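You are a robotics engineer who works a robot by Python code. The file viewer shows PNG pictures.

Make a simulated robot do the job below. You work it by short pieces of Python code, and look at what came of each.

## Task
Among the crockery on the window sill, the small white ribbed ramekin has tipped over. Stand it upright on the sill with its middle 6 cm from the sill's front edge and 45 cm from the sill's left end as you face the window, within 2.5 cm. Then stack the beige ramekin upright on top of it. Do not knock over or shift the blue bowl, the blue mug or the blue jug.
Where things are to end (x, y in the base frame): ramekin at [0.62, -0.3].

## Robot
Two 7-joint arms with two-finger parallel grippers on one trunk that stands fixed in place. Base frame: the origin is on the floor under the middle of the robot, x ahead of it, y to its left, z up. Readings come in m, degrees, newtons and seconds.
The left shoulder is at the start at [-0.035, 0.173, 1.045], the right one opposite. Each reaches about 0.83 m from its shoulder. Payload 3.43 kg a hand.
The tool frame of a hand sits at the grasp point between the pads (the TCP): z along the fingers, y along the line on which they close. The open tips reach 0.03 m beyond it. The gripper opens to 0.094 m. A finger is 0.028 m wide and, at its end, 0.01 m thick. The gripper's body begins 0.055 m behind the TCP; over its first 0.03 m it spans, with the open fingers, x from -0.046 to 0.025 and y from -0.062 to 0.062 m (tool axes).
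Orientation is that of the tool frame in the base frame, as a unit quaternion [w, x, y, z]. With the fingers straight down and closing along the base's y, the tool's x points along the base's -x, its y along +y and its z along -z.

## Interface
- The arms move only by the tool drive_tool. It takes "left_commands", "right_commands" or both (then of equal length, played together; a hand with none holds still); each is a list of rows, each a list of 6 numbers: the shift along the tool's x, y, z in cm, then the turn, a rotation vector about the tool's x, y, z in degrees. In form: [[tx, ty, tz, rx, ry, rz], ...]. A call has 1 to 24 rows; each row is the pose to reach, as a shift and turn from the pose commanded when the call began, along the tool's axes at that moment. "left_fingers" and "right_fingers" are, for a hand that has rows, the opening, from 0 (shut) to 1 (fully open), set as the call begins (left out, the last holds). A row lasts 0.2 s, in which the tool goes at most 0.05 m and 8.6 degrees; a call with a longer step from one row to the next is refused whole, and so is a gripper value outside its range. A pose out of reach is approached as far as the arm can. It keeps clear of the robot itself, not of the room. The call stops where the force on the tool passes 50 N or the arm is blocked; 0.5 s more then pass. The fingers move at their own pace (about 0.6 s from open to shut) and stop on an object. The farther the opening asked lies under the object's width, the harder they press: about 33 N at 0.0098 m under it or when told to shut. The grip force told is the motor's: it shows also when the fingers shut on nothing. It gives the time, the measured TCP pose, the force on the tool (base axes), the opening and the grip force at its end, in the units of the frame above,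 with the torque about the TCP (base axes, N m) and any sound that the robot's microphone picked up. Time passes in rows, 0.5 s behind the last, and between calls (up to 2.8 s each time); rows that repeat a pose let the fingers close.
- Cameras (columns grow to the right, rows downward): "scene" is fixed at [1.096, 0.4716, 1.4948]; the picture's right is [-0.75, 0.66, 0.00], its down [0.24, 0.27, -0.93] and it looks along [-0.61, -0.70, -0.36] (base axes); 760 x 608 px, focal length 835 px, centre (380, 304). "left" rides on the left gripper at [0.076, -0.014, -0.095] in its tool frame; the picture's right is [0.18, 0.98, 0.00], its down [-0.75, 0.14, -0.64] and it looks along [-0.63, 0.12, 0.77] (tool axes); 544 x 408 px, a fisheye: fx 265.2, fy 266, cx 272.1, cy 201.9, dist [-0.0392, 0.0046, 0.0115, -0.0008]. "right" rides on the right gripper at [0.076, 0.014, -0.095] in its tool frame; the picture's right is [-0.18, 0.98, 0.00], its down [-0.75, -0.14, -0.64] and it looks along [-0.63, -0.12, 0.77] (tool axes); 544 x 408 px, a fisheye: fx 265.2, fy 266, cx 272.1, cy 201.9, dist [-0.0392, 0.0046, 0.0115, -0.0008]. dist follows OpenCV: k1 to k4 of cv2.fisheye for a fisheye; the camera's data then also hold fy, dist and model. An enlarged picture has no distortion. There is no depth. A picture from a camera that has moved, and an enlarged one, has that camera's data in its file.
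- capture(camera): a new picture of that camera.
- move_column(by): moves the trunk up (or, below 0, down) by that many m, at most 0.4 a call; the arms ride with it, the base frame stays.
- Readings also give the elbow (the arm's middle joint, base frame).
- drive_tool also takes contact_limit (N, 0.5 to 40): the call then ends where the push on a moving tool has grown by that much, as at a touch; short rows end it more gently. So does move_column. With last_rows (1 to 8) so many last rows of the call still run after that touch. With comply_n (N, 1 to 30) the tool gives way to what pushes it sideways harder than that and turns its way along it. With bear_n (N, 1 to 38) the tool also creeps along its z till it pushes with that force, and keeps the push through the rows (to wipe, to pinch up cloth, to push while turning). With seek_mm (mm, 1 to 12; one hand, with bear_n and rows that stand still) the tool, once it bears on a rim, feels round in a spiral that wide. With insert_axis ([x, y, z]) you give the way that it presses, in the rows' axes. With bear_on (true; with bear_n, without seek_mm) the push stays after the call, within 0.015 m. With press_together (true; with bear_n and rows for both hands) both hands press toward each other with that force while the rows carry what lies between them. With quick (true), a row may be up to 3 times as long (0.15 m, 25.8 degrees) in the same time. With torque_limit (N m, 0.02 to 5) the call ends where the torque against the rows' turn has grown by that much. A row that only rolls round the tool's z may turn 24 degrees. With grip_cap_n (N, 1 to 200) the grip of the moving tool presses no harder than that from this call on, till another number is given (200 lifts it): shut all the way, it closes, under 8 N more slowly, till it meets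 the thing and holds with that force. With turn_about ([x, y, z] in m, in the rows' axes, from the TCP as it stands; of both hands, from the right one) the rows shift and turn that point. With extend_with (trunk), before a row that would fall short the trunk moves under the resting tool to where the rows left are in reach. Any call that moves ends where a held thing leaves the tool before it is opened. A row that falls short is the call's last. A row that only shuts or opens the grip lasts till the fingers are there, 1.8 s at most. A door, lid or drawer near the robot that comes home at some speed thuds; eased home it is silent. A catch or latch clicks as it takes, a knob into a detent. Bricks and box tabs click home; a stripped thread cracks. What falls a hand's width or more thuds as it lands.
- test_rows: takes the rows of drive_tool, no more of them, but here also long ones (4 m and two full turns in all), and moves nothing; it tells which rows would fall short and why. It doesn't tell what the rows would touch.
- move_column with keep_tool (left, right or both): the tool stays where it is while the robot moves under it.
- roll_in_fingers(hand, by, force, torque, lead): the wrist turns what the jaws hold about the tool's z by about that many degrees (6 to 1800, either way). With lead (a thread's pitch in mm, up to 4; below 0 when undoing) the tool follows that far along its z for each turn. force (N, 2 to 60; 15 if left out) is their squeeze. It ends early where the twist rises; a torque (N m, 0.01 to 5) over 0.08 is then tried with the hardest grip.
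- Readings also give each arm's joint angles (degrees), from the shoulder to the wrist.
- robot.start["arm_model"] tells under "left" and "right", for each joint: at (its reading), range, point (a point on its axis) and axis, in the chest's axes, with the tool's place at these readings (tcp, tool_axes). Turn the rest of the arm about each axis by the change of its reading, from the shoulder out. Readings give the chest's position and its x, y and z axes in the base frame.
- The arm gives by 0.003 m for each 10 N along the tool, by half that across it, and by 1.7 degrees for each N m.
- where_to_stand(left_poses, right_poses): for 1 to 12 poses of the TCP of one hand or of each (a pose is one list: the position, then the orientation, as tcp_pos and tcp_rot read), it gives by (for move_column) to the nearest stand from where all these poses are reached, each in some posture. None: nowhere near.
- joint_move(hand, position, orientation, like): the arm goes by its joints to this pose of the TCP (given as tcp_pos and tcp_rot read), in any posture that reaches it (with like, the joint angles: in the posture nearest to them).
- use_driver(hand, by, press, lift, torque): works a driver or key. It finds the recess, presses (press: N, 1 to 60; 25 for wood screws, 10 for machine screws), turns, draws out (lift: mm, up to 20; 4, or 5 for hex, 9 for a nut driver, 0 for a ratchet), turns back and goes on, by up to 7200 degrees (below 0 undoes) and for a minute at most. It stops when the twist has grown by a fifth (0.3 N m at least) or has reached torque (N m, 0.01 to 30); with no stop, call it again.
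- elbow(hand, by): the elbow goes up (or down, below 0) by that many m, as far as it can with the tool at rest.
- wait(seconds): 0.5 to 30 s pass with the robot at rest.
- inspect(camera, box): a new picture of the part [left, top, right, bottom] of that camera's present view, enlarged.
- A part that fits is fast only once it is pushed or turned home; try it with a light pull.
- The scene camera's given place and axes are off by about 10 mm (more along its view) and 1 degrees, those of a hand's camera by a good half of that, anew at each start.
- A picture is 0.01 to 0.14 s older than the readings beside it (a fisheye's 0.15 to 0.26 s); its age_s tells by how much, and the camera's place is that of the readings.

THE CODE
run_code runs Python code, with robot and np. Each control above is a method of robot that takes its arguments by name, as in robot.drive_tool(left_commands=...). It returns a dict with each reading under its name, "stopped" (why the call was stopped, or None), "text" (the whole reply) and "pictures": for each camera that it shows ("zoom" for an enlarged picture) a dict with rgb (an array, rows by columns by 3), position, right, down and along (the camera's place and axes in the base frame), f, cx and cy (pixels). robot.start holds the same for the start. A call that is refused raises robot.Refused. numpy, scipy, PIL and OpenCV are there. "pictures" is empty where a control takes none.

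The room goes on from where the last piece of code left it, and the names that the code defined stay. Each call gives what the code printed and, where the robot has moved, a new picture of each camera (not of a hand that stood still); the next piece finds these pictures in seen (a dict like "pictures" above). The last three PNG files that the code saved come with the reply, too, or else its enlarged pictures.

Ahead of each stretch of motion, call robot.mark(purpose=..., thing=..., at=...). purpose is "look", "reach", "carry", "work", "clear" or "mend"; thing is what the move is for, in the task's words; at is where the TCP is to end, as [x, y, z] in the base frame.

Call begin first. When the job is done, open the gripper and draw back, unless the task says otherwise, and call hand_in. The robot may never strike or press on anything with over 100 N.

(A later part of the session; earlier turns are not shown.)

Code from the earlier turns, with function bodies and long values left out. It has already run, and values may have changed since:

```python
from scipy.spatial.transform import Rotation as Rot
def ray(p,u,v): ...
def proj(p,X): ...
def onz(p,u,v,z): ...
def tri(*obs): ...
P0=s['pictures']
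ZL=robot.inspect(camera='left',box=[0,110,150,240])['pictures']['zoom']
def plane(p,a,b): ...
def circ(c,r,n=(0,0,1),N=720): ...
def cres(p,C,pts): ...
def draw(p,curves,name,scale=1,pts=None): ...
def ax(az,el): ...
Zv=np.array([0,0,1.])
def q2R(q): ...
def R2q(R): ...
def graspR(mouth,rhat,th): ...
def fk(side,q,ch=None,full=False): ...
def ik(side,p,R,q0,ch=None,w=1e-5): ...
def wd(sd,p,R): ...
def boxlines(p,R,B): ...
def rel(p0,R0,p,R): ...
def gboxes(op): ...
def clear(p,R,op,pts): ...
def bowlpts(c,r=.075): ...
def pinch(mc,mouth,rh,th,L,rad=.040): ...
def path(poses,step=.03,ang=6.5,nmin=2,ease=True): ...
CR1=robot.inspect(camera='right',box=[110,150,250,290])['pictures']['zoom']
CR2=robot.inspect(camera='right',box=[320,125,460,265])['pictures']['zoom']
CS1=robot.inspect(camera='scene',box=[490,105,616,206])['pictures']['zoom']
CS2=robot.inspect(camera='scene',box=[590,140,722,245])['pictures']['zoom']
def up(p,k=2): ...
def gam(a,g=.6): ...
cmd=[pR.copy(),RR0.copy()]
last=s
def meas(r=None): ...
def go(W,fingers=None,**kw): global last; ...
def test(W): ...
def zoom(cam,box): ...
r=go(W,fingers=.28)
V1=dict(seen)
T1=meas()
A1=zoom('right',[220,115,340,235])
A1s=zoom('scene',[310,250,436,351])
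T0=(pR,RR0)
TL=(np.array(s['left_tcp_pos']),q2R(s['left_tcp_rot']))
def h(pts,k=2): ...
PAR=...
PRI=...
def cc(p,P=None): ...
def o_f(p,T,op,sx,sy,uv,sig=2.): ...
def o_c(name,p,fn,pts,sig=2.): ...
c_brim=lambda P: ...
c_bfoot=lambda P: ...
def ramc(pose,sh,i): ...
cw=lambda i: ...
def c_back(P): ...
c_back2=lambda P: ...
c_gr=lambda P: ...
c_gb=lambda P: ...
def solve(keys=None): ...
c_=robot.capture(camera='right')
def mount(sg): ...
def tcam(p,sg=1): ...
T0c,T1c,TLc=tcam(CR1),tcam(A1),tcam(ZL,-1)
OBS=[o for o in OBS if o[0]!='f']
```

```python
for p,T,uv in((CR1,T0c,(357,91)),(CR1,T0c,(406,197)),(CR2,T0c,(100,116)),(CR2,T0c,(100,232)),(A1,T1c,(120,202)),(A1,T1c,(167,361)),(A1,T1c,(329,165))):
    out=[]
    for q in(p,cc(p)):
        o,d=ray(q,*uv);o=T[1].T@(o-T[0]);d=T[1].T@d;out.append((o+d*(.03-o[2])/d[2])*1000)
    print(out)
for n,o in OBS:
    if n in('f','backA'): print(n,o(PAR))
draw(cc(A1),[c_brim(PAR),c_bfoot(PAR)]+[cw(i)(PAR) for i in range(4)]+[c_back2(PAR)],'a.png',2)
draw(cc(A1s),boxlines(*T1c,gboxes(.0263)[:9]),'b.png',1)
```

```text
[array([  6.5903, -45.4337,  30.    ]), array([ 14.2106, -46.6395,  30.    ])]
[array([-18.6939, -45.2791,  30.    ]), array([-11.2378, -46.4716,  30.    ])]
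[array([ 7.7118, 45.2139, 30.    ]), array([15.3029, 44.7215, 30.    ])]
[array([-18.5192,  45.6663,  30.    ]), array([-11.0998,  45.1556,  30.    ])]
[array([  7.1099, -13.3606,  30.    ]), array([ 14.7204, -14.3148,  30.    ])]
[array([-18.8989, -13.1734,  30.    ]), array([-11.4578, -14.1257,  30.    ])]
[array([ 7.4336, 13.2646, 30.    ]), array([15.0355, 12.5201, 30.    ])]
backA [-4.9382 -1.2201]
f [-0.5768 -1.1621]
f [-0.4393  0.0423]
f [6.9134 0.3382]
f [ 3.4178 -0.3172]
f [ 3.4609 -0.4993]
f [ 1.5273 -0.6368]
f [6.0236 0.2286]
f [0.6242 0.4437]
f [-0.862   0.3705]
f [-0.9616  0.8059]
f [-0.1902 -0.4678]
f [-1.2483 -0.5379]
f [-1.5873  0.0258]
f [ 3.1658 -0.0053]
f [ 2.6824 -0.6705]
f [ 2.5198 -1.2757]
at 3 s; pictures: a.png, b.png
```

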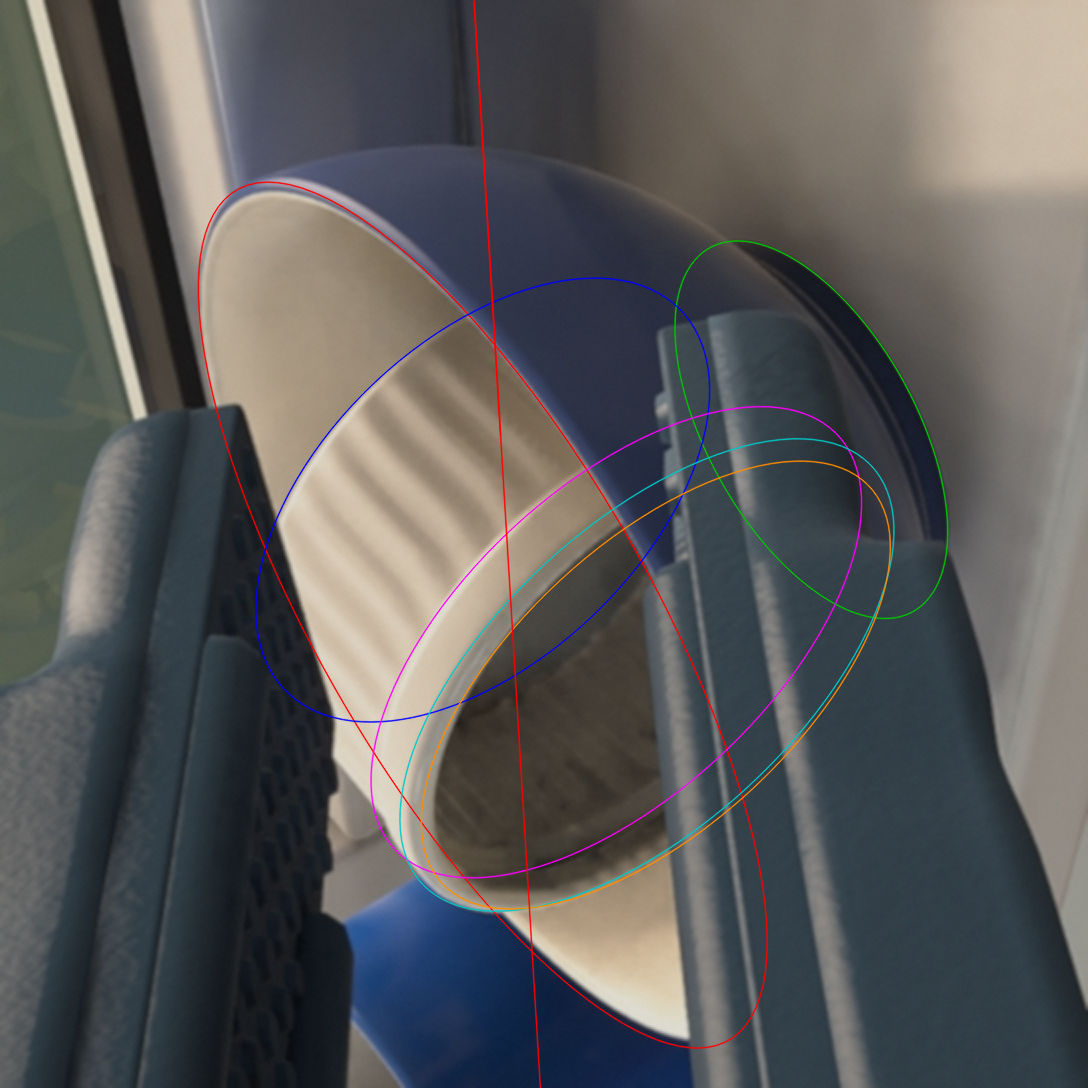

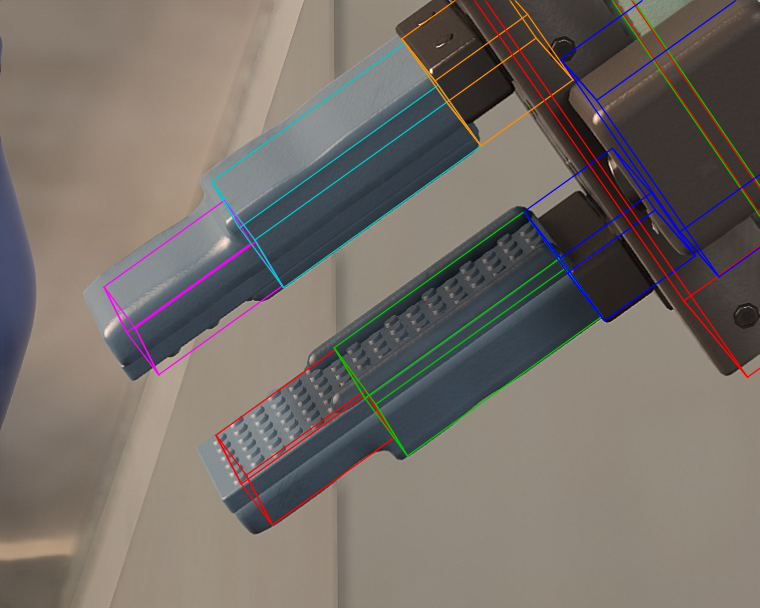

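```python
PRI['fing']=(np.array([.0138,.03,0.001]),[.0005,.001,.001])
def solve(keys=None,it=12,quiet=False):
    keys=keys or list(PAR);sz=[len(PAR[k]) for k in keys]
    def un(x):
        P=dict(PAR);i=0
        for k,n in zip(keys,sz): P[k]=x[i:i+n];i+=n
        return P
    def f(x):
        P=un(x);return np.concatenate([o(P) for n,o in OBS]+[(P[k]-m)/np.array(sg) for k,(m,sg) in PRI.items()])
    x=np.concatenate([PAR[k] for k in keys]);cost=lambda r:(2*(np.sqrt(1+r*r/2)-1)).sum()
    for i in range(it):
        r0=f(x);J=np.stack([(f(x+1e-6*e)-r0)/1e-6 for e in np.eye(len(x))],1);w=(1+r0**2/2)**-.25
        Jw=J*w[:,None];dx=-np.linalg.solve(Jw.T@Jw+np.eye(len(x))*10,Jw.T@(r0*w));a=1
        while cost(f(x+a*dx))>cost(r0) and a>.01: a/=2
        x=x+a*dx
        if np.abs(a*dx).max()<2e-5: break
    PAR.update(un(x));sd=un(np.sqrt(np.diag(np.linalg.pinv(Jw.T@Jw))))
    for k in keys: print(k,PAR[k],'+-',sd[k])
    if not quiet: print(i,[(n,round(float(np.abs(o(PAR)).max()),1)) for n,o in OBS])
solve();print(np.degrees(PAR['white'][3:]))
```

```text
scene [ 0.0047  0.0021  0.0091  0.0061 -0.0038 -0.0051] +- [0.0021 0.0017 0.0017 0.0019 0.002  0.0017]
right [-0.0015 -0.0032 -0.0119  0.0034  0.0012  0.0088] +- [0.0005 0.0008 0.001  0.002  0.0025 0.0034]
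left [-0.002   0.0015  0.0012  0.0006  0.0008 -0.0021] +- [0.0031 0.0029 0.0033 0.0054 0.0049 0.0052]
fing [0.0137 0.0307 0.001 ] +- [0.0002 0.0008 0.0002]
bowl [ 0.754  -0.1563  1.0957  0.0739  0.0357] +- [0.0011 0.0005 0.0006 0.0003 0.0013]
sill [1.027  0.7362 0.7865] +- [0.0011 0.0014 0.0017]
white [ 0.7337 -0.1365  1.0773  2.3566  0.0332] +- [0.0012 0.0005 0.0009 0.0047 0.0089]
wsh [0.0465 0.046  0.0441 0.0094 0.0436] +- [0.0007 0.0007 0.0011 0.0005 0.0008]
beige [ 0.5334 -0.3849  0.0466  0.0451  0.0424] +- [0.0011 0.0014 0.0009 0.0005 0.0009]
5 [('brimS', 1.6), ('bfootS', 0.4), ('brimA', 0.9), ('bfootA', 0.6), ('wS0', 0.7), ('wS1', 0.6), ('wS2', 0.5), ('wS3', 0.6), ('wA0', 1.3), ('wA1', 1.0), ('wA2', 0.5), ('wA3', 1.0), ('backA', 7.3), ('backS', 0.2), ('backS2', 0.0), ('backL', 0.6), ('gS', 0.9), ('gbS', 0.6), ('gL', 0.7), ('gbL', 0.6), ('gbR', 1.0), ('f', 0.5), ('f', 0.8), ('f', 0.1), ('f', 0.5), ('f', 0.1), ('f', 0.3), ('f', 0.2), ('f', 0.4), ('f', 0.3), ('f', 0.9), ('f', 0.7), ('f', 0.8), ('f', 0.2), ('f', 0.2), ('f', 0.1), ('f', 0.2)]
[135.0252   1.9035]
at 3 s; pictures: none, as the robot has not moved
```

```python
OBS=[o for o in OBS if o[0]!='backA'];solve(quiet=True)
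def gboxes(op):
    h=op/2;B=[]
    for sg in(1,-1):
        for (z0,z1,t0,t1,xw) in((0.002,.0305,0,.010,.0138),(-.041,0.002,0,.014,.014),(-.06,-.041,0,.015,.014)):
            ys=sorted([sg*(h+t0),sg*(h+t1)]);B.append((np.array([-xw,ys[0],z0]),np.array([xw,ys[1],z1])))
    B.append((np.array([-.022,-.05,-.076]),np.array([.022,.05,-.055])))
    B.append((np.array([-.025,-.05,-.107]),np.array([.025,.05,-.076])))
    B.append((np.array([-.046,-.02,-.10]),np.array([-.02,.02,-.06])))
    B.append((np.array([-.036,-.036,-.22]),np.array([.036,.036,-.107])))
    B.append((np.array([.055,-.006,-.14]),np.array([.11,.036,-.085])))
    return B
A1g=zoom('scene',[315,190,495,345])
draw(cc(A1g),boxlines(*T1c,gboxes(.0263)[:9]),'a.png',2)
PROF=[(0,.043),(.002,.0455),(.005,.0455),(.0095,.0455),(.0105,.044),(.015,.0438),(.02,.0436),(.025,.0434),(.03,.0432),(.037,.043),(.044,.0425),(.046,.04),
      (.002,.0405),(.005,.0403),(.01,.0395),(.015,.039),(.02,.0388),(.025,.0386),(.03,.0384),(.038,.037),(.04,.03),(.04,.02)]
def rampts(c,a,n=180): return np.vstack([circ(c-a*d,r_,a,N=n) for d,r_ in PROF])
mc=PAR['white'][:3].copy();ma=ax(*PAR['white'][3:]);mc[2]+=PAR['wsh'][0]-.0455
BP=bowlpts(PAR['bowl'][:3]+[0,0,.0005],.0745);RP=rampts(mc,ma);nO=12*180
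def pinch2(mc,ma,rh,th,psi,L,RP):
    t=np.cross(ma,rh);p,R=pinch(mc,ma,rh,th,L);piv=mc+.04*rh-.005*ma
    Q=Rot.from_rotvec(psi*np.cross(-ma,-rh)).as_matrix()
    p=piv+Q@(p-piv);R=Q@R
    Lp=(RP-p)@R;m=(np.abs(Lp[:,0])<.0138)&(Lp[:,2]<.0305)&(np.abs(Lp[:,1])<.02)
    lo,hi=Lp[m,1].min(),Lp[m,1].max()
    return p+R[:,1]*(lo+hi)/2,R,hi-lo
zz=np.cross(np.cross(ma,Zv),ma);zz/=np.linalg.norm(zz);uu=np.cross(ma,zz)
for L in(.022,.028):
 for psi in(4,8):
  for ph in (10,20,30):
   for th in (25,32,40,48):
    rh=np.cos(np.radians(ph))*zz+np.sin(np.radians(ph))*uu
    p,R,g=pinch2(mc,ma,rh,np.radians(th),np.radians(psi),L,RP);c_=clear(p,R,g+.010,BP)*1000
    if wd('right',p,R)<.62: print(L,psi,ph,th,'wd %.3f gap %.1f'%(wd('right',p,R),g*1000),'finger %.1f body %.1f'%(c_[:3].min(),c_[6:].min()))
```

```text
scene [ 0.0043  0.0017  0.0092  0.0057 -0.0033 -0.0051] +- [0.0025 0.0018 0.0018 0.0021 0.0025 0.0018]
right [-0.0014 -0.0028 -0.012   0.0057  0.0006  0.009 ] +- [0.0005 0.0008 0.0011 0.0031 0.0029 0.0034]
left [-0.0019  0.0011  0.0009  0.0009  0.0004 -0.0017] +- [0.0031 0.0029 0.0033 0.0054 0.005  0.0053]
fing [0.0136 0.0307 0.001 ] +- [0.0002 0.0009 0.0002]
bowl [ 0.7539 -0.1566  1.0956  0.0739  0.0354] +- [0.0011 0.0008 0.0006 0.0003 0.0014]
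sill [1.0267 0.7364 0.7858] +- [0.0013 0.0018 0.0045]
white [ 0.7335 -0.1369  1.0773  2.3556  0.0333] +- [0.0012 0.0008 0.0009 0.005  0.009 ]
wsh [0.0464 0.046  0.044  0.0094 0.0435] +- [0.0007 0.0007 0.0011 0.0005 0.0008]
beige [ 0.5329 -0.3855  0.0466  0.0451  0.0425] +- [0.0012 0.0017 0.0009 0.0005 0.0009]
0.022 4 10 25 wd 0.597 gap 9.6 finger 4.9 body 16.2
0.022 4 10 32 wd 0.586 gap 10.8 finger 4.6 body 14.9
0.022 4 10 40 wd 0.578 gap 10.8 finger 5.5 body 12.8
0.022 4 10 48 wd 0.576 gap 11.8 finger 5.3 body 9.6
0.022 4 20 25 wd 0.611 gap 9.6 finger 5.0 body 16.0
0.022 4 20 32 wd 0.601 gap 10.8 finger 5.8 body 14.8
0.022 4 20 40 wd 0.595 gap 10.8 finger 7.7 body 12.7
0.022 4 20 48 wd 0.594 gap 11.9 finger 8.5 body 9.7
0.022 4 30 32 wd 0.618 gap 10.8 finger 6.3 body 15.1
0.022 4 30 40 wd 0.614 gap 10.2 finger 9.6 body 13.5
0.022 4 30 48 wd 0.614 gap 11.9 finger 10.8 body 11.2
0.022 8 10 25 wd 0.603 gap 9.4 finger 8.2 body 18.3
0.022 8 10 32 wd 0.591 gap 10.7 finger 7.8 body 17.0
0.022 8 10 40 wd 0.583 gap 10.7 finger 8.7 body 14.6
0.022 8 10 48 wd 0.580 gap 12.1 finger 8.0 body 11.3
0.022 8 20 25 wd 0.618 gap 9.4 finger 8.1 body 18.4
0.022 8 20 32 wd 0.608 gap 10.7 finger 8.6 body 17.2
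0.022 8 20 40 wd 0.602 gap 10.6 finger 10.5 body 15.0
0.022 8 20 48 wd 0.599 gap 12.1 finger 10.7 body 11.9
0.028 4 10 25 wd 0.600 gap 10.7 finger 3.8 body 10.8
0.028 4 10 32 wd 0.590 gap 11.5 finger 3.9 body 9.8
0.028 4 10 40 wd 0.582 gap 11.5 finger 4.9 body 8.0
0.028 4 10 48 wd 0.580 gap 13.7 finger 3.5 body 5.3
0.028 4 20 25 wd 0.614 gap 10.7 finger 4.6 body 10.5
0.028 4 20 32 wd 0.604 gap 11.5 finger 5.6 body 9.6
0.028 4 20 40 wd 0.598 gap 11.5 finger 7.5 body 8.0
0.028 4 20 48 wd 0.597 gap 13.0 finger 8.0 body 5.4
0.028 4 30 40 wd 0.617 gap 11.6 finger 9.2 body 8.8
0.028 4 30 48 wd 0.617 gap 13.0 finger 10.7 body 6.8
0.028 8 10 25 wd 0.606 gap 10.5 finger 7.9 body 12.9
0.028 8 10 32 wd 0.595 gap 11.6 finger 7.7 body 11.8
0.028 8 10 40 wd 0.587 gap 12.6 finger 7.5 body 9.9
0.028 8 10 48 wd 0.584 gap 12.8 finger 7.4 body 6.9
0.028 8 20 32 wd 0.612 gap 11.7 finger 8.8 body 12.0
0.028 8 20 40 wd 0.605 gap 12.6 finger 9.6 body 10.3
0.028 8 20 48 wd 0.603 gap 12.9 finger 10.5 body 7.5
at 3 s; pictures: a.png
```

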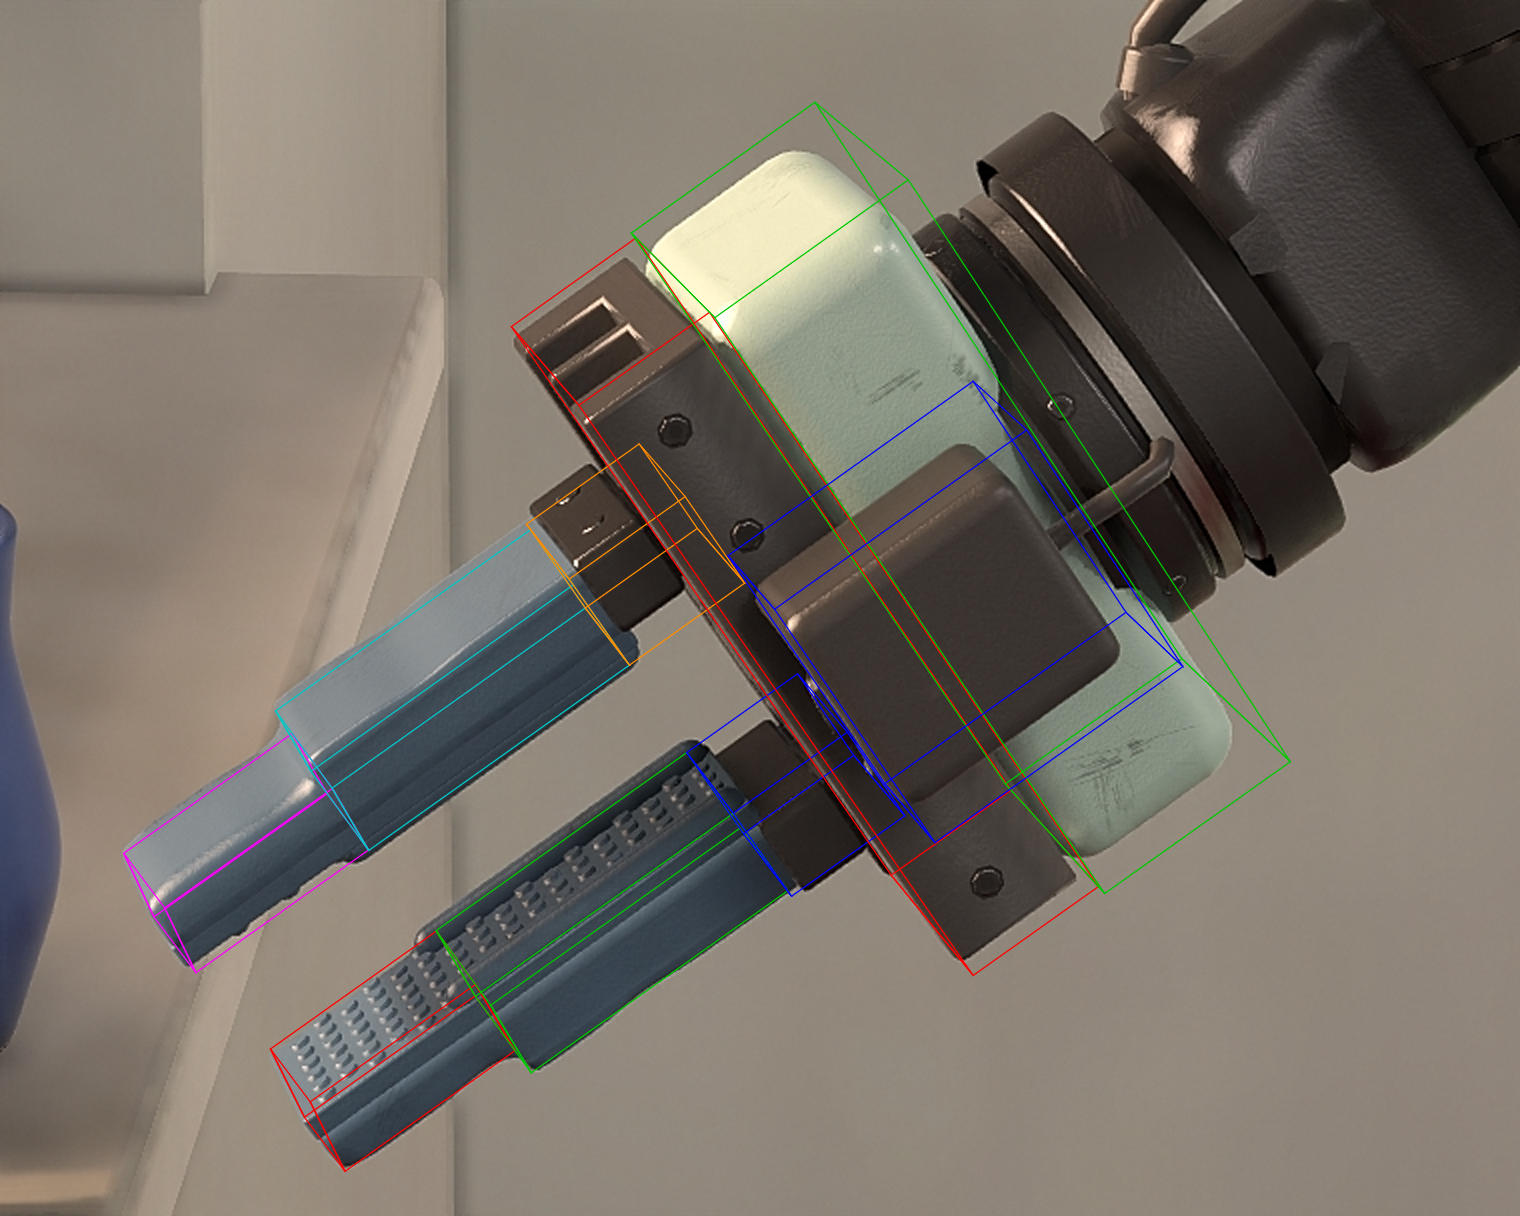

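```python
PH,TH,PSI,LL=np.radians(18),np.radians(35),np.radians(6),.027
rh=np.cos(PH)*zz+np.sin(PH)*uu
pg,Rg,g=pinch2(mc,ma,rh,TH,PSI,LL,RP);print(pg,Rg,g,wd('right',pg,Rg),clear(pg,Rg,.022,BP)*1000)
off=cmd[0]-T1c[0];print(off)
ppre=pg-.052*Rg[:,2]
Rm=(Rot.from_matrix(cmd[1])*Rot.from_rotvec(.75*Rot.from_matrix(cmd[1].T@Rg).as_rotvec())).as_matrix()
W=path([tuple(cmd),(pg-.095*Rg[:,2]+[0,-.008,.003]+off,Rm),(ppre+off,Rg)],.025,6)
for w in W: print(w[0],clear(w[0]-off,w[1],.026,BP).min().round(3),clear(w[0]-off,w[1],.026,RP).min().round(3))
t_=test(W+[(pg+off,Rg),(pg+off+[-.005,0,.03],Rg)]);print(t_)
if 'every row' in t_:
    robot.mark(purpose='reach',thing='white ramekin',at=[float(v) for v in pg])
    r=go(W,fingers=.235)
    T2=meas();A2=zoom('right',[190,100,370,280]);T2c=tcam(A2);A2s=zoom('scene',[170,330,370,490])
    print((T2c[0]-T2[0])*1000)
    draw(cc(A2),[c_brim(PAR)]+[cw(i)(PAR) for i in range(4)],'a.png',2)
    draw(cc(A2s),boxlines(*T2c,gboxes(r['right_grip_width'])[:7]),'b.png',2)
```

```text
[ 0.7371 -0.1319  1.1194] [[-0.1568 -0.3135  0.9365]
 [-0.9716 -0.121  -0.2032]
 [ 0.177  -0.9418 -0.2857]] 0.011314307839496508 0.6008972671328489 [30.2221  7.2768  8.1264 39.9046 40.8039 42.9724 11.023  32.023  26.1011
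 63.1819 48.863 ]
[ 0.0003 -0.001   0.0033]
[ 0.5698 -0.1663  1.172 ] 0.098 0.12
[ 0.5872 -0.1518  1.1688] 0.081 0.105
[ 0.6055 -0.1387  1.165 ] 0.064 0.091
[ 0.6251 -0.1282  1.16  ] 0.047 0.074
[ 0.6461 -0.1219  1.1536] 0.029 0.054
[ 0.6675 -0.1207  1.1459] 0.013 0.033
[ 0.6886 -0.1223  1.1376] 0.009 0.013
every row is in reach
stopped None | pos [ 0.6895 -0.1232  1.1384] err mm [ 0.8518 -0.9302  0.8427] deg [-0.1325 -0.0672 -0.0051]
{'time': 4.9, 'right_tcp_pos': [0.6895, -0.1232, 1.1384], 'right_tcp_rot': [0.33, -0.559, 0.574, -0.499], 'right_contact_force': [-0.7, 0.3, -0.2], 'right_moment': [-0.01, 0.01, -0.01], 'right_grip_width': 0.0221, 'right_finger_force': 0.0, 'right_joint angles': [-1.3, 45.1, 29.6, 65.2, -118.1, 44.0, -13.7], 'right_elbow': [0.231, -0.2232, 1.2197], 'chest position': [-0.0653, 0.0005, 1.0482]}
[ 0.0669 -0.4676 -3.2983]
at 5 s; pictures: scene, right, a.png, b.png
```

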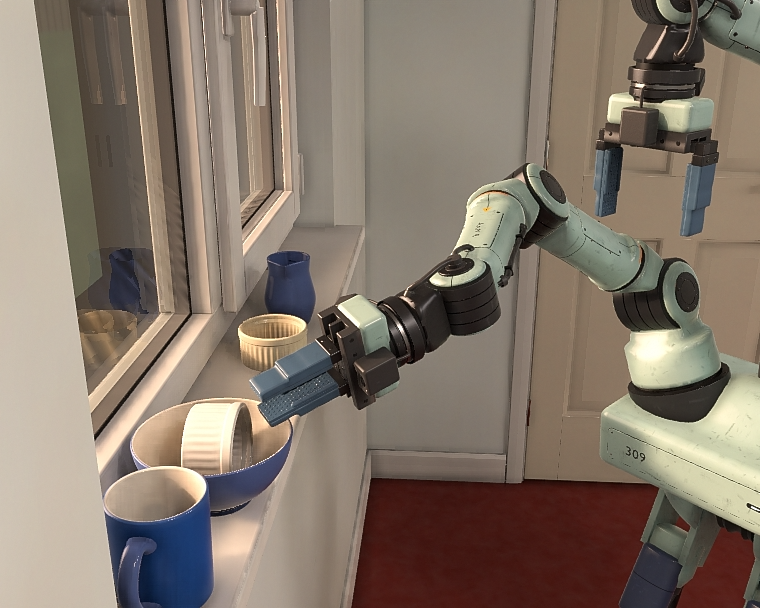

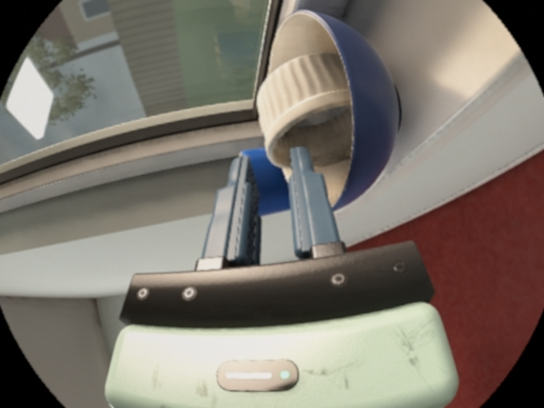

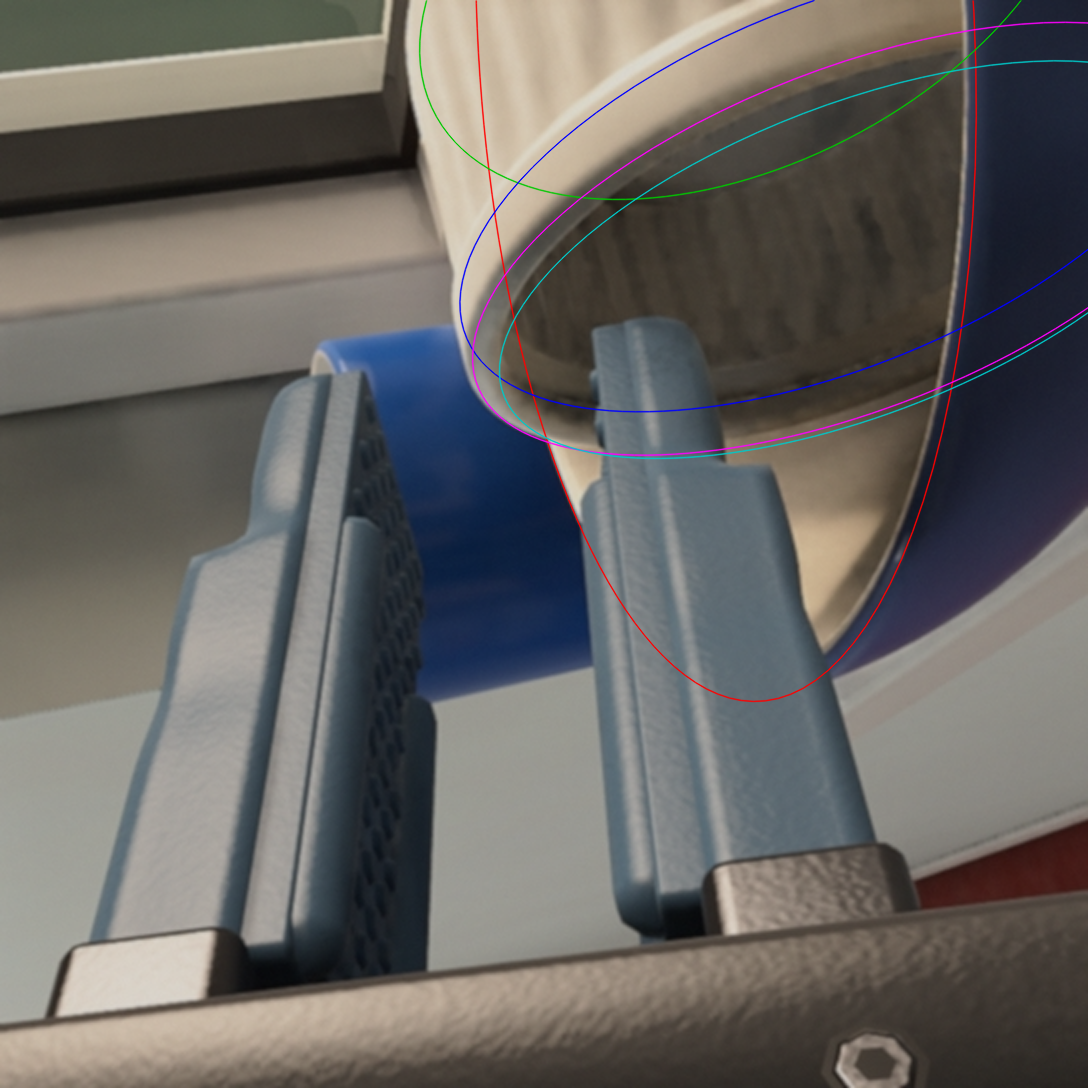

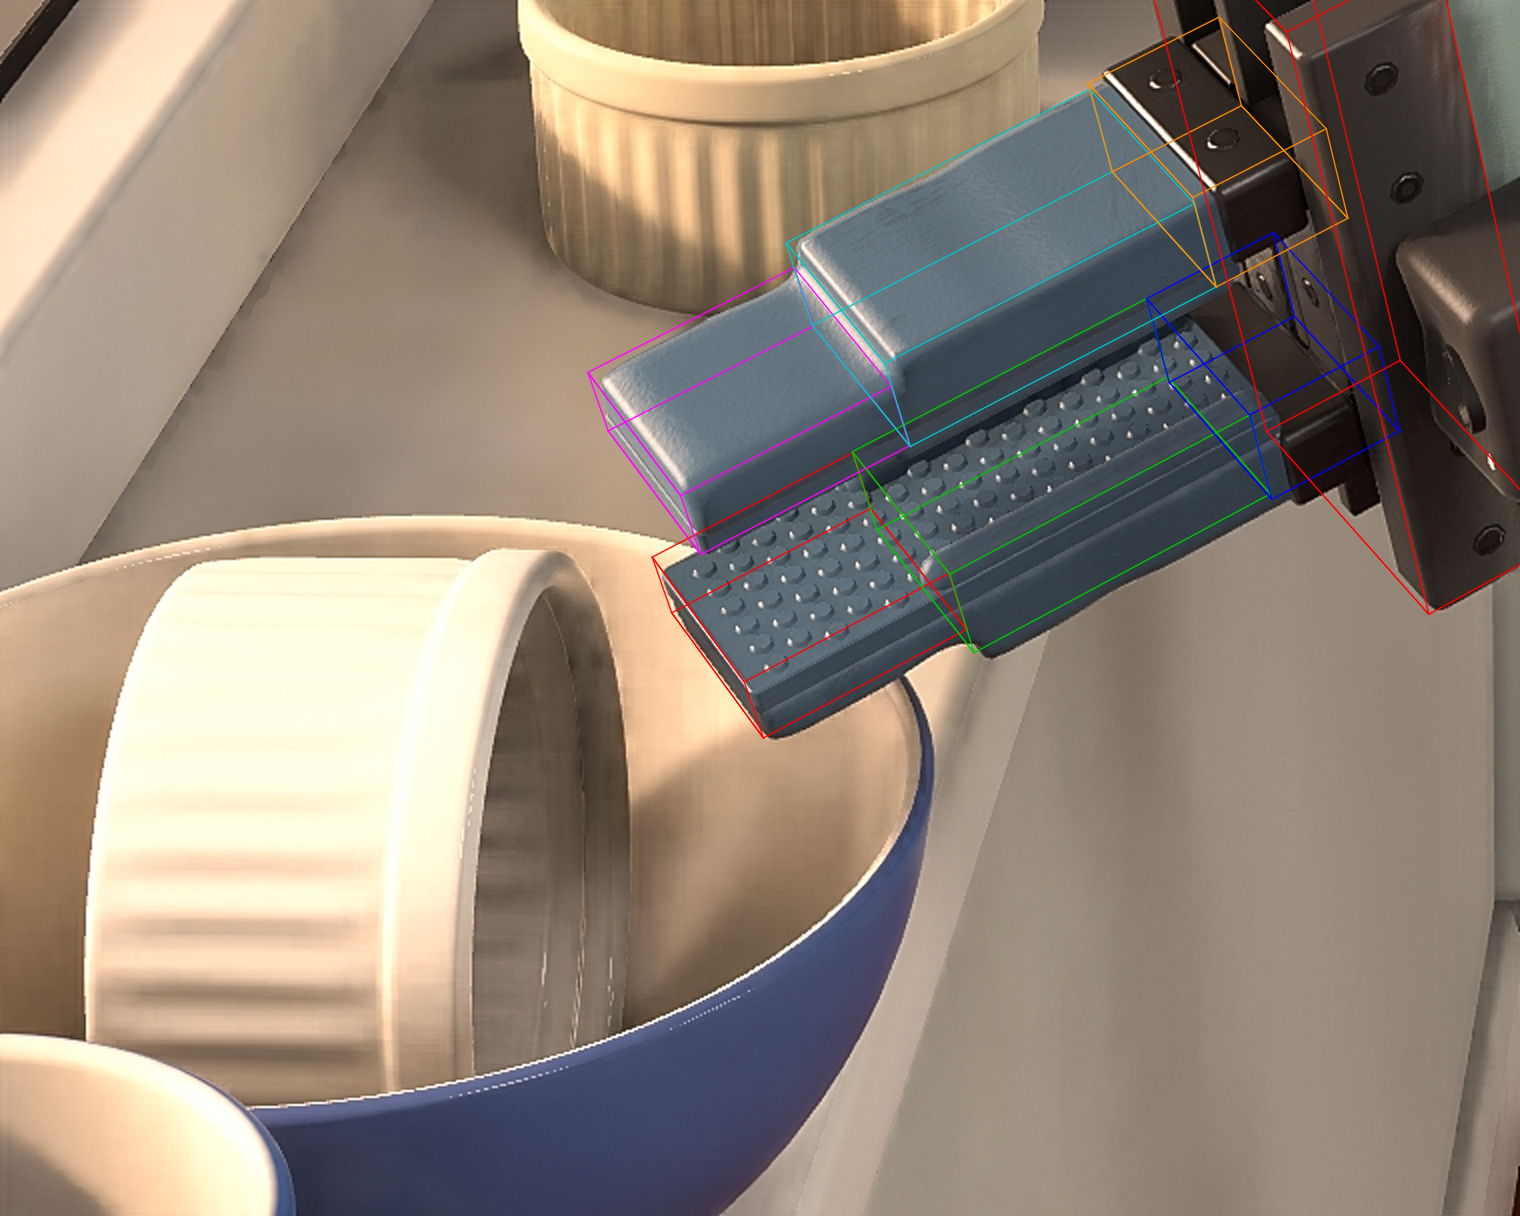

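```python
A2b=zoom('right',[230,0,420,190]);up(A2b).save('a.png')
```

```text
at 5 s; pictures: a.png
```

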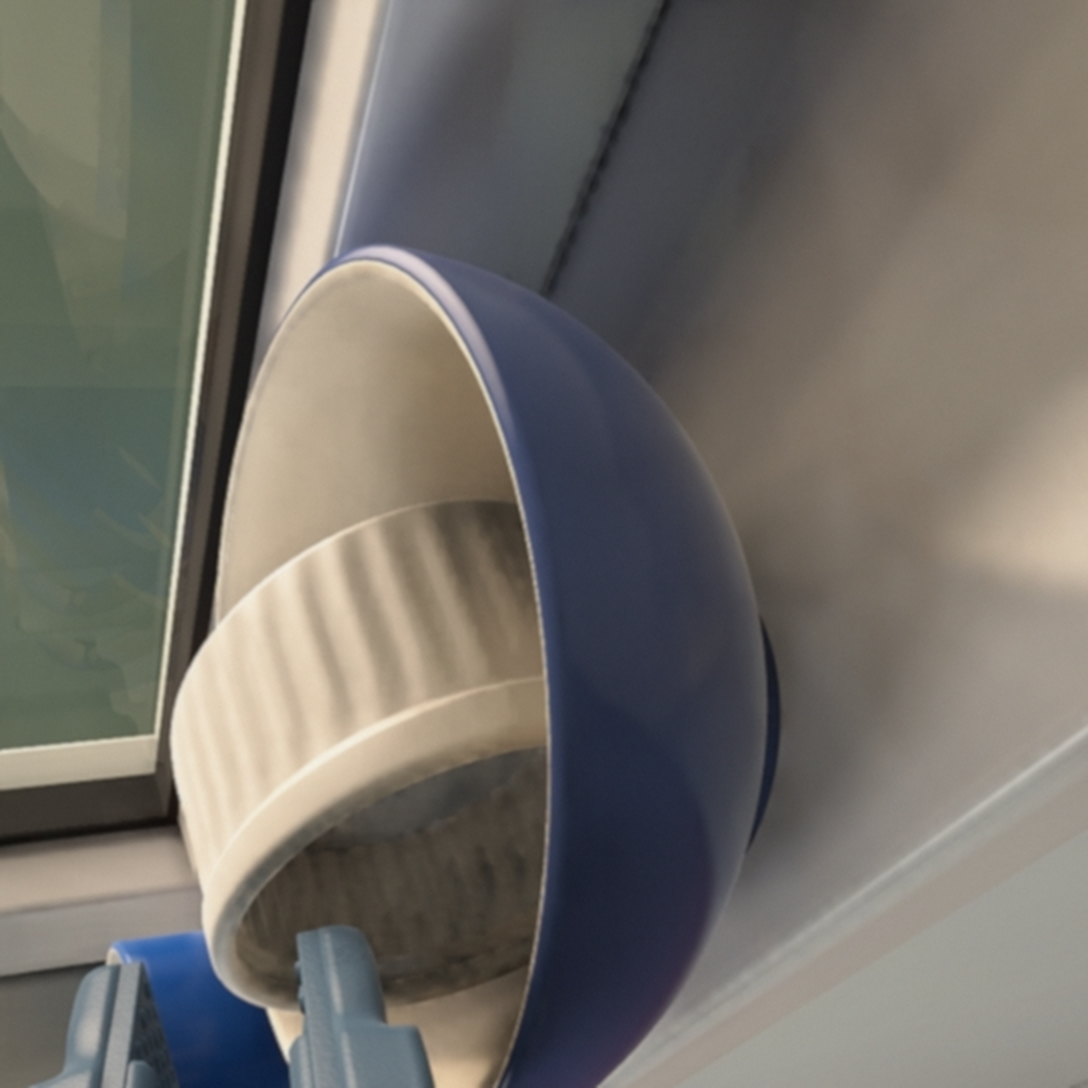

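```python
o_c('brimB',A2b,c_brim,h([(217,590),(228,480),(262,365),(320,278),(380,252),(455,320),(505,430),(535,560),(550,700),(548,850),(528,1010),(278,1040)]),3)
o_c('bfootB',A2b,c_bfoot,h([(767,630),(781,710),(768,800)]),2)
o_c('wB0',A2b,cw(0),h([(510,501),(450,500),(380,514),(300,553),(230,610),(185,675),(170,740)]),2)
o_c('wB1',A2b,cw(1),h([(540,679),(470,688),(400,711),(330,748),(270,797),(222,858),(202,915)]),2)
o_c('wB2',A2b,cw(2),h([(217,975),(250,1001),(290,1010),(400,1005),(470,988),(520,968)]),2)
o_f(A2,T2c,.0221,1,-1,h([(364,371)])[0]);o_f(A2,T2c,.0221,1,1,h([(592,328)])[0])
o_f(A2s,T2c,.0221,1,1,h([(664,570)])[0]);o_f(A2s,T2c,.0221,-1,1,h([(754,692)])[0])
solve();print(np.degrees(PAR['white'][3:]))
mc=PAR['white'][:3].copy();ma=ax(*PAR['white'][3:])
draw(cc(A2b),[circ(mc-ma*d,r_,ma) for d,r_ in((0,.043),(.002,.0455),(.0095,.0455),(.044,.0425),(.003,.0405))],'a.png',2)
```

```text
scene [ 0.001  -0.0003  0.0079  0.0034 -0.0006 -0.0024] +- [0.0022 0.0017 0.0016 0.002  0.0023 0.0017]
right [-0.0003 -0.0027 -0.0103  0.0094 -0.0063  0.0101] +- [0.0003 0.0008 0.0008 0.0023 0.0017 0.0029]
left [-0.0019  0.      0.0001  0.0013 -0.0012 -0.0005] +- [0.0031 0.0029 0.0032 0.0054 0.005  0.0052]
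fing [0.0135 0.0313 0.0008] +- [0.0002 0.0009 0.0001]
bowl [ 0.7549 -0.1582  1.0959  0.074   0.0341] +- [0.001  0.0005 0.0004 0.0003 0.0011]
sill [1.0258 0.738  0.7809] +- [0.0012 0.0016 0.0042]
white [ 0.7347 -0.1381  1.0785  2.3513  0.0265] +- [0.001  0.0004 0.0006 0.0041 0.0077]
wsh [0.0457 0.0462 0.0435 0.0097 0.0432] +- [0.0005 0.0006 0.0008 0.0005 0.0007]
beige [ 0.5318 -0.3878  0.0463  0.0453  0.0433] +- [0.0011 0.0016 0.0009 0.0005 0.0009]
4 [('brimS', 1.6), ('bfootS', 0.7), ('brimA', 0.8), ('bfootA', 0.7), ('wS0', 0.4), ('wS1', 0.7), ('wS2', 0.9), ('wS3', 0.8), ('wA0', 1.1), ('wA1', 1.4), ('wA2', 0.6), ('wA3', 1.5), ('backS', 0.1), ('backS2', 0.1), ('backL', 0.2), ('gS', 0.9), ('gbS', 0.6), ('gL', 0.7), ('gbL', 0.3), ('gbR', 1.1), ('f', 0.6), ('f', 0.8), ('f', 0.5), ('f', 1.0), ('f', 0.0), ('f', 0.5), ('f', 0.3), ('f', 0.1), ('f', 0.9), ('f', 0.8), ('f', 0.6), ('f', 0.8), ('f', 0.3), ('f', 1.3), ('f', 0.9), ('f', 0.9), ('brimB', 0.8), ('bfootB', 0.4), ('wB0', 0.9), ('wB1', 1.3), ('wB2', 0.5), ('f', 0.3), ('f', 0.5), ('f', 0.7), ('f', 0.5)]
[134.7175   1.5165]
at 5 s; pictures: a.png
```

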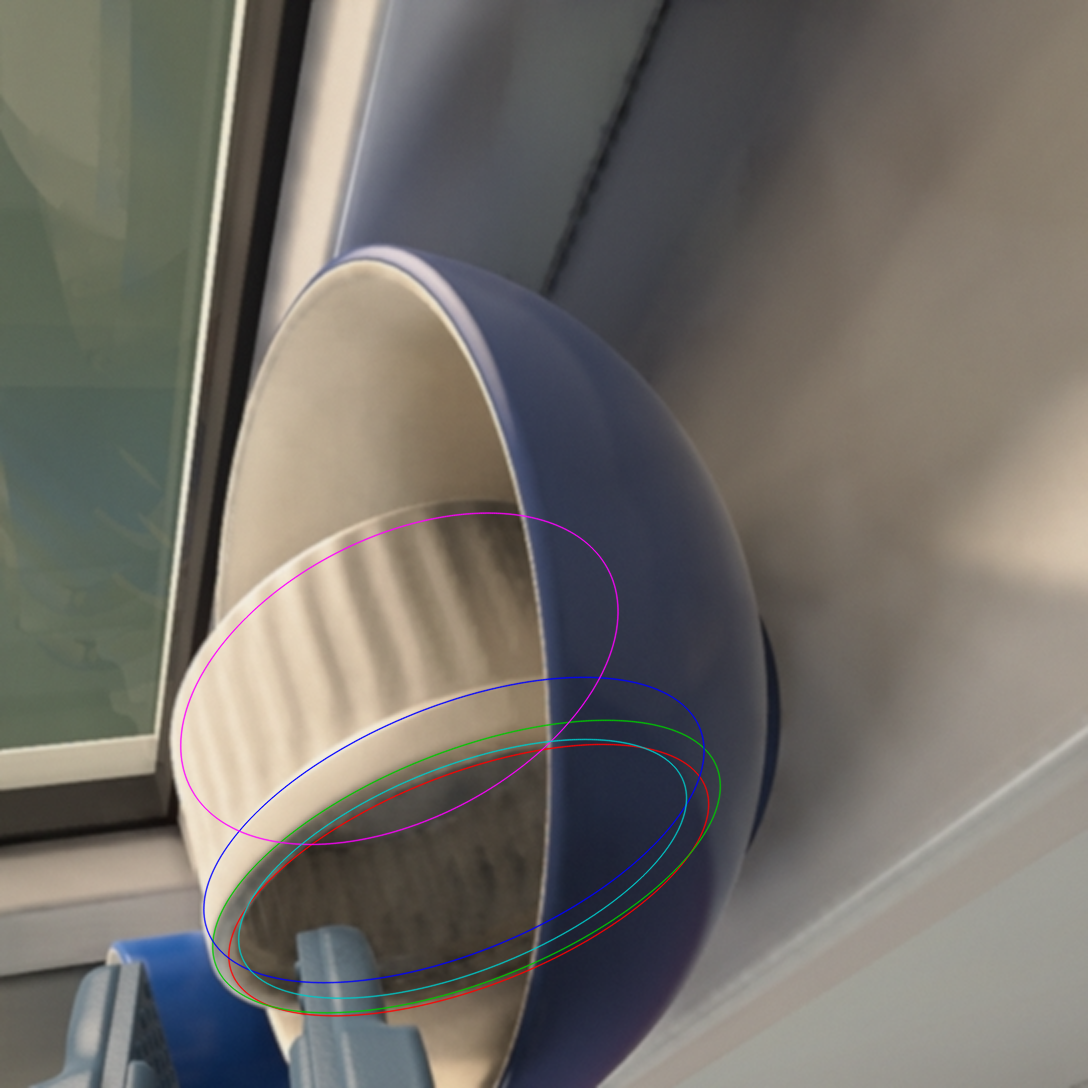

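```python
PROF=[(0,.043),(.002,.0457),(.005,.0457),(.0095,.0457),(.0105,.0443),(.015,.0442),(.02,.0441),(.025,.044),(.03,.0439),(.037,.0437),(.045,.0435),(.047,.041),
      (.002,.041),(.005,.0408),(.01,.040),(.015,.0395),(.02,.0393),(.025,.039),(.03,.0388),(.038,.0375),(.04,.03),(.04,.02)]
BP=bowlpts(PAR['bowl'][:3]+[0,0,.0005],.0745);RP=rampts(mc,ma)
zz=np.cross(np.cross(ma,Zv),ma);zz/=np.linalg.norm(zz);uu=np.cross(ma,zz);rh=np.cos(PH)*zz+np.sin(PH)*uu
pg,Rg,g=pinch2(mc,ma,rh,TH,np.radians(5),LL,RP);pg=pg+[0,0,.0005]
print(pg,g,wd('right',pg,Rg),clear(pg,Rg,.022,BP)*1000,clear(pg,Rg,.022,RP)*1000)
off=cmd[0]-T2c[0];print(off,np.degrees(Rot.from_matrix(T2c[1]@cmd[1].T).as_rotvec()))
W=path([tuple(cmd),(pg+off,Rg)],.011,6)
print([(clear(w[0]-off,w[1],.022,BP).min().round(4),clear(w[0]-off,w[1],.022,RP).min().round(4)) for w in W])
robot.mark(purpose='reach',thing='white ramekin',at=[float(v) for v in pg+off])
r=go(W,contact_limit=5)
A3=zoom('right',[200,60,420,280]);T3c=tcam(A3);A3s=zoom('scene',[150,350,350,510])
print((T3c[0]-pg)*1000,clear(*T3c,.022,RP)[[0,3]]*1000)
draw(cc(A3),[c_brim(PAR)]+[cw(i)(PAR) for i in range(3)],'a.png',2)
draw(cc(A3s),[c_brim(PAR)]+[cw(i)(PAR) for i in range(3)],'b.png',1)
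```

```text
[ 0.7382 -0.1329  1.1203] 0.011178277712462142 0.6002870116224638 [30.3774  6.9606  7.684  40.022  40.4937 42.5724 10.5587 31.5587 25.5956
 62.7146 48.5148] [ 3.4379  4.1207 30.0932  5.8833  7.201  37.1808 40.4088 60.5833 63.4983
 91.1551 71.8517]
[-0.0009  0.0014  0.0025] [-0.0725 -0.0486 -0.104 ]
[(np.float64(0.0093), np.float64(0.0048)), (np.float64(0.0078), np.float64(0.0037)), (np.float64(0.0076), np.float64(0.0038)), (np.float64(0.0073), np.float64(0.004)), (np.float64(0.007), np.float64(0.0034))]
stopped None | pos [ 0.7372 -0.1319  1.1225] err mm [-0.04   -0.4452 -0.2314] deg [-0.0771 -0.0776  0.0322]
{'time': 7.4, 'right_tcp_pos': [0.7372, -0.1319, 1.1225], 'right_tcp_rot': [0.331, -0.558, 0.567, -0.508], 'right_contact_force': [0.2, -0.6, 0.3], 'right_moment': [0.02, 0.01, -0.02], 'right_grip_width': 0.0221, 'right_finger_force': 0.1, 'right_joint angles': [-4.0, 56.4, 28.4, 44.8, -114.1, 38.3, -25.1], 'right_elbow': [0.2636, -0.193, 1.1712], 'chest position': [-0.0652, 0.0005, 1.0483]}
[ 0.1101  2.6306 -0.9272] [3.1353 5.3961]
at 7 s; pictures: scene, right, a.png, b.png
```

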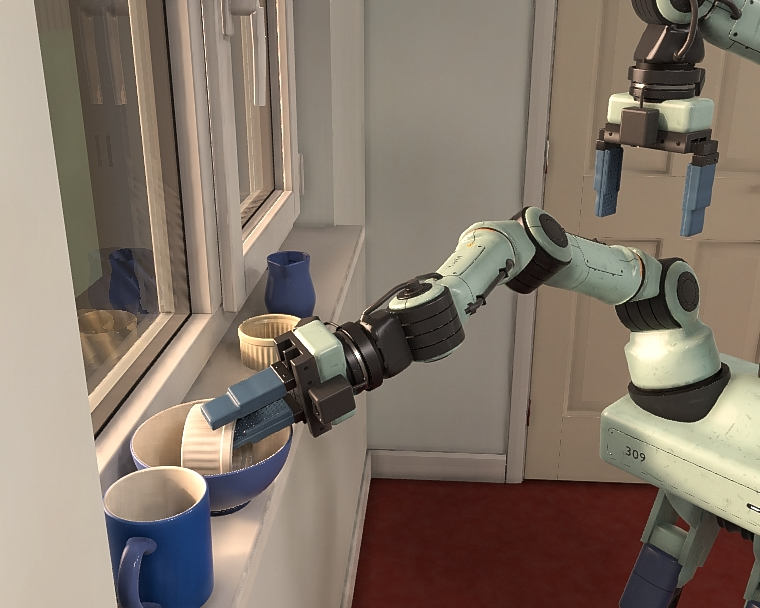

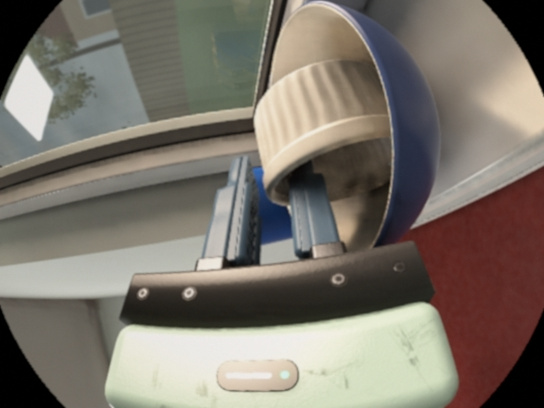

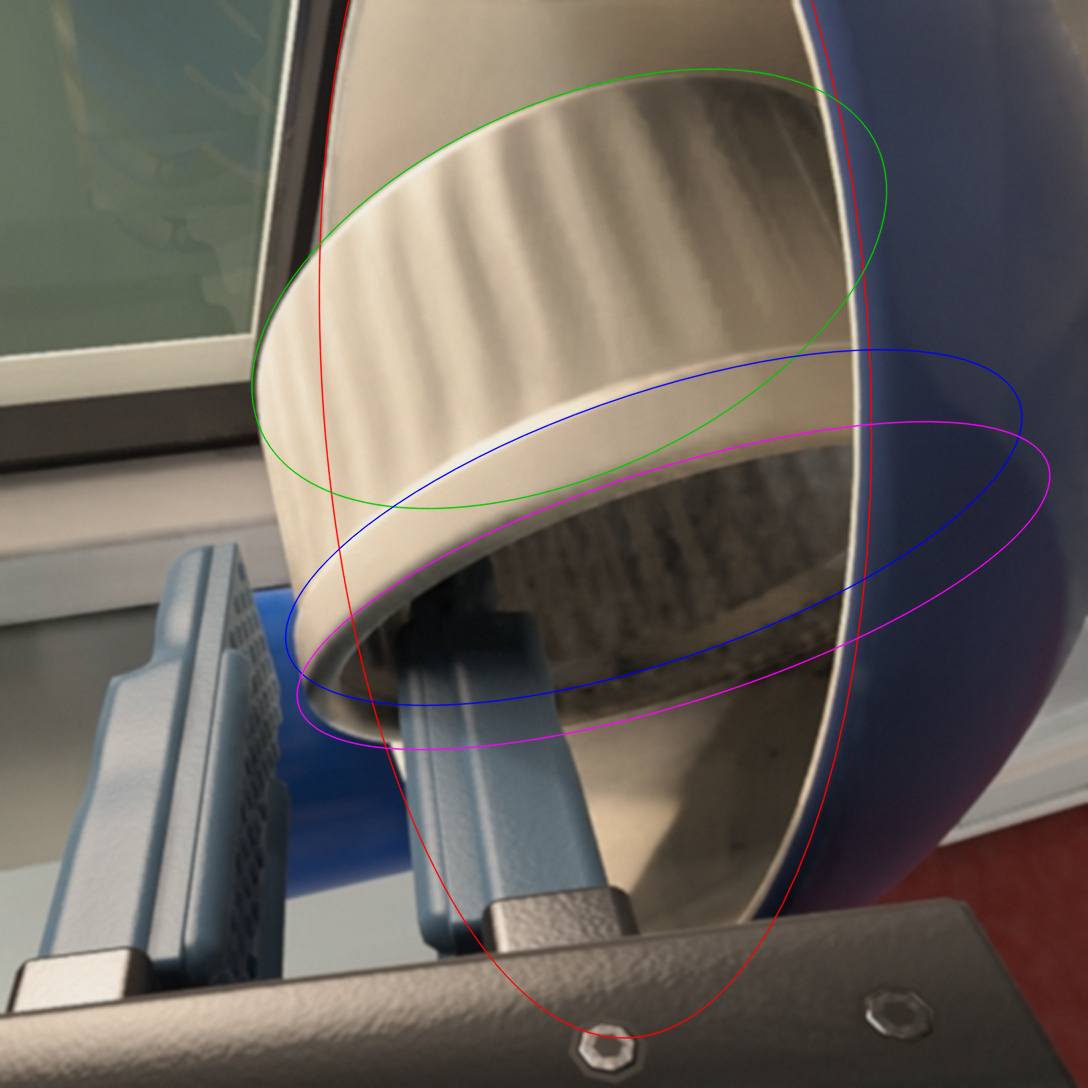

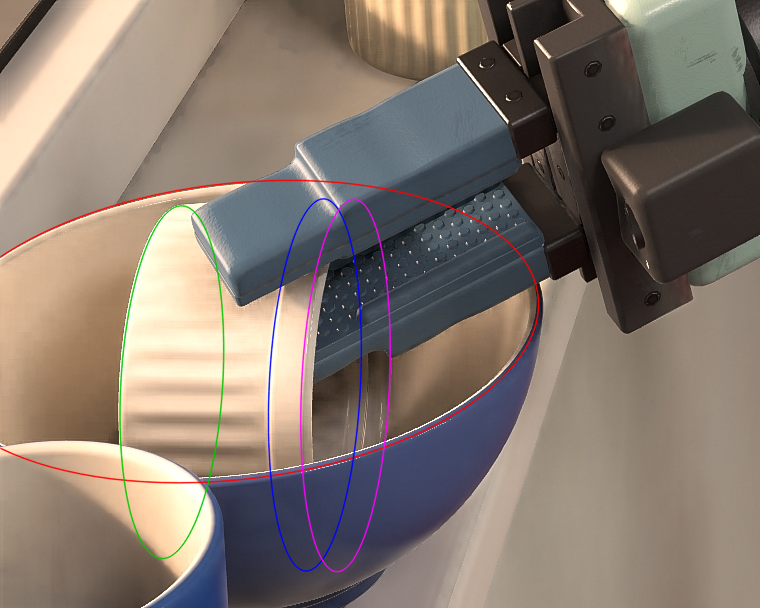

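```python
pc=cmd[0]+np.array([0.0005,-.001,.001])
robot.mark(purpose='reach',thing='white ramekin',at=[float(v) for v in pc])
r=go([(pc,Rg)]*3,fingers=0.)
A4=zoom('right',[200,50,430,280]);T4c=tcam(A4);A4s=zoom('scene',[120,360,320,520])
draw(cc(A4),[c_brim(PAR)]+[cw(i)(PAR) for i in range(3)],'a.png',2)
draw(cc(A4s),[c_brim(PAR)]+[cw(i)(PAR) for i in range(3)],'b.png',1)
```

```text
stopped None | pos [ 0.7377 -0.131   1.1236] err mm [-0.04    1.4548 -0.1314] deg [-0.0829  0.0253 -0.0898]
{'time': 8.0, 'right_tcp_pos': [0.7377, -0.131, 1.1236], 'right_tcp_rot': [0.33, -0.558, 0.568, -0.508], 'right_contact_force': [-0.1, 0.4, 0.5], 'right_mean force': [0.23, 0.16, -0.17], 'right_moment': [0.01, 0.01, 0.02], 'right_grip_width': 0.0109, 'right_finger_force': 32.4, 'right_joint angles': [-4.1, 56.6, 28.5, 44.2, -113.6, 38.2, -25.8], 'right_elbow': [0.2637, -0.188, 1.1722], 'chest position': [-0.0652, 0.0005, 1.0482]}
at 8 s; pictures: scene, right, a.png, b.png
```

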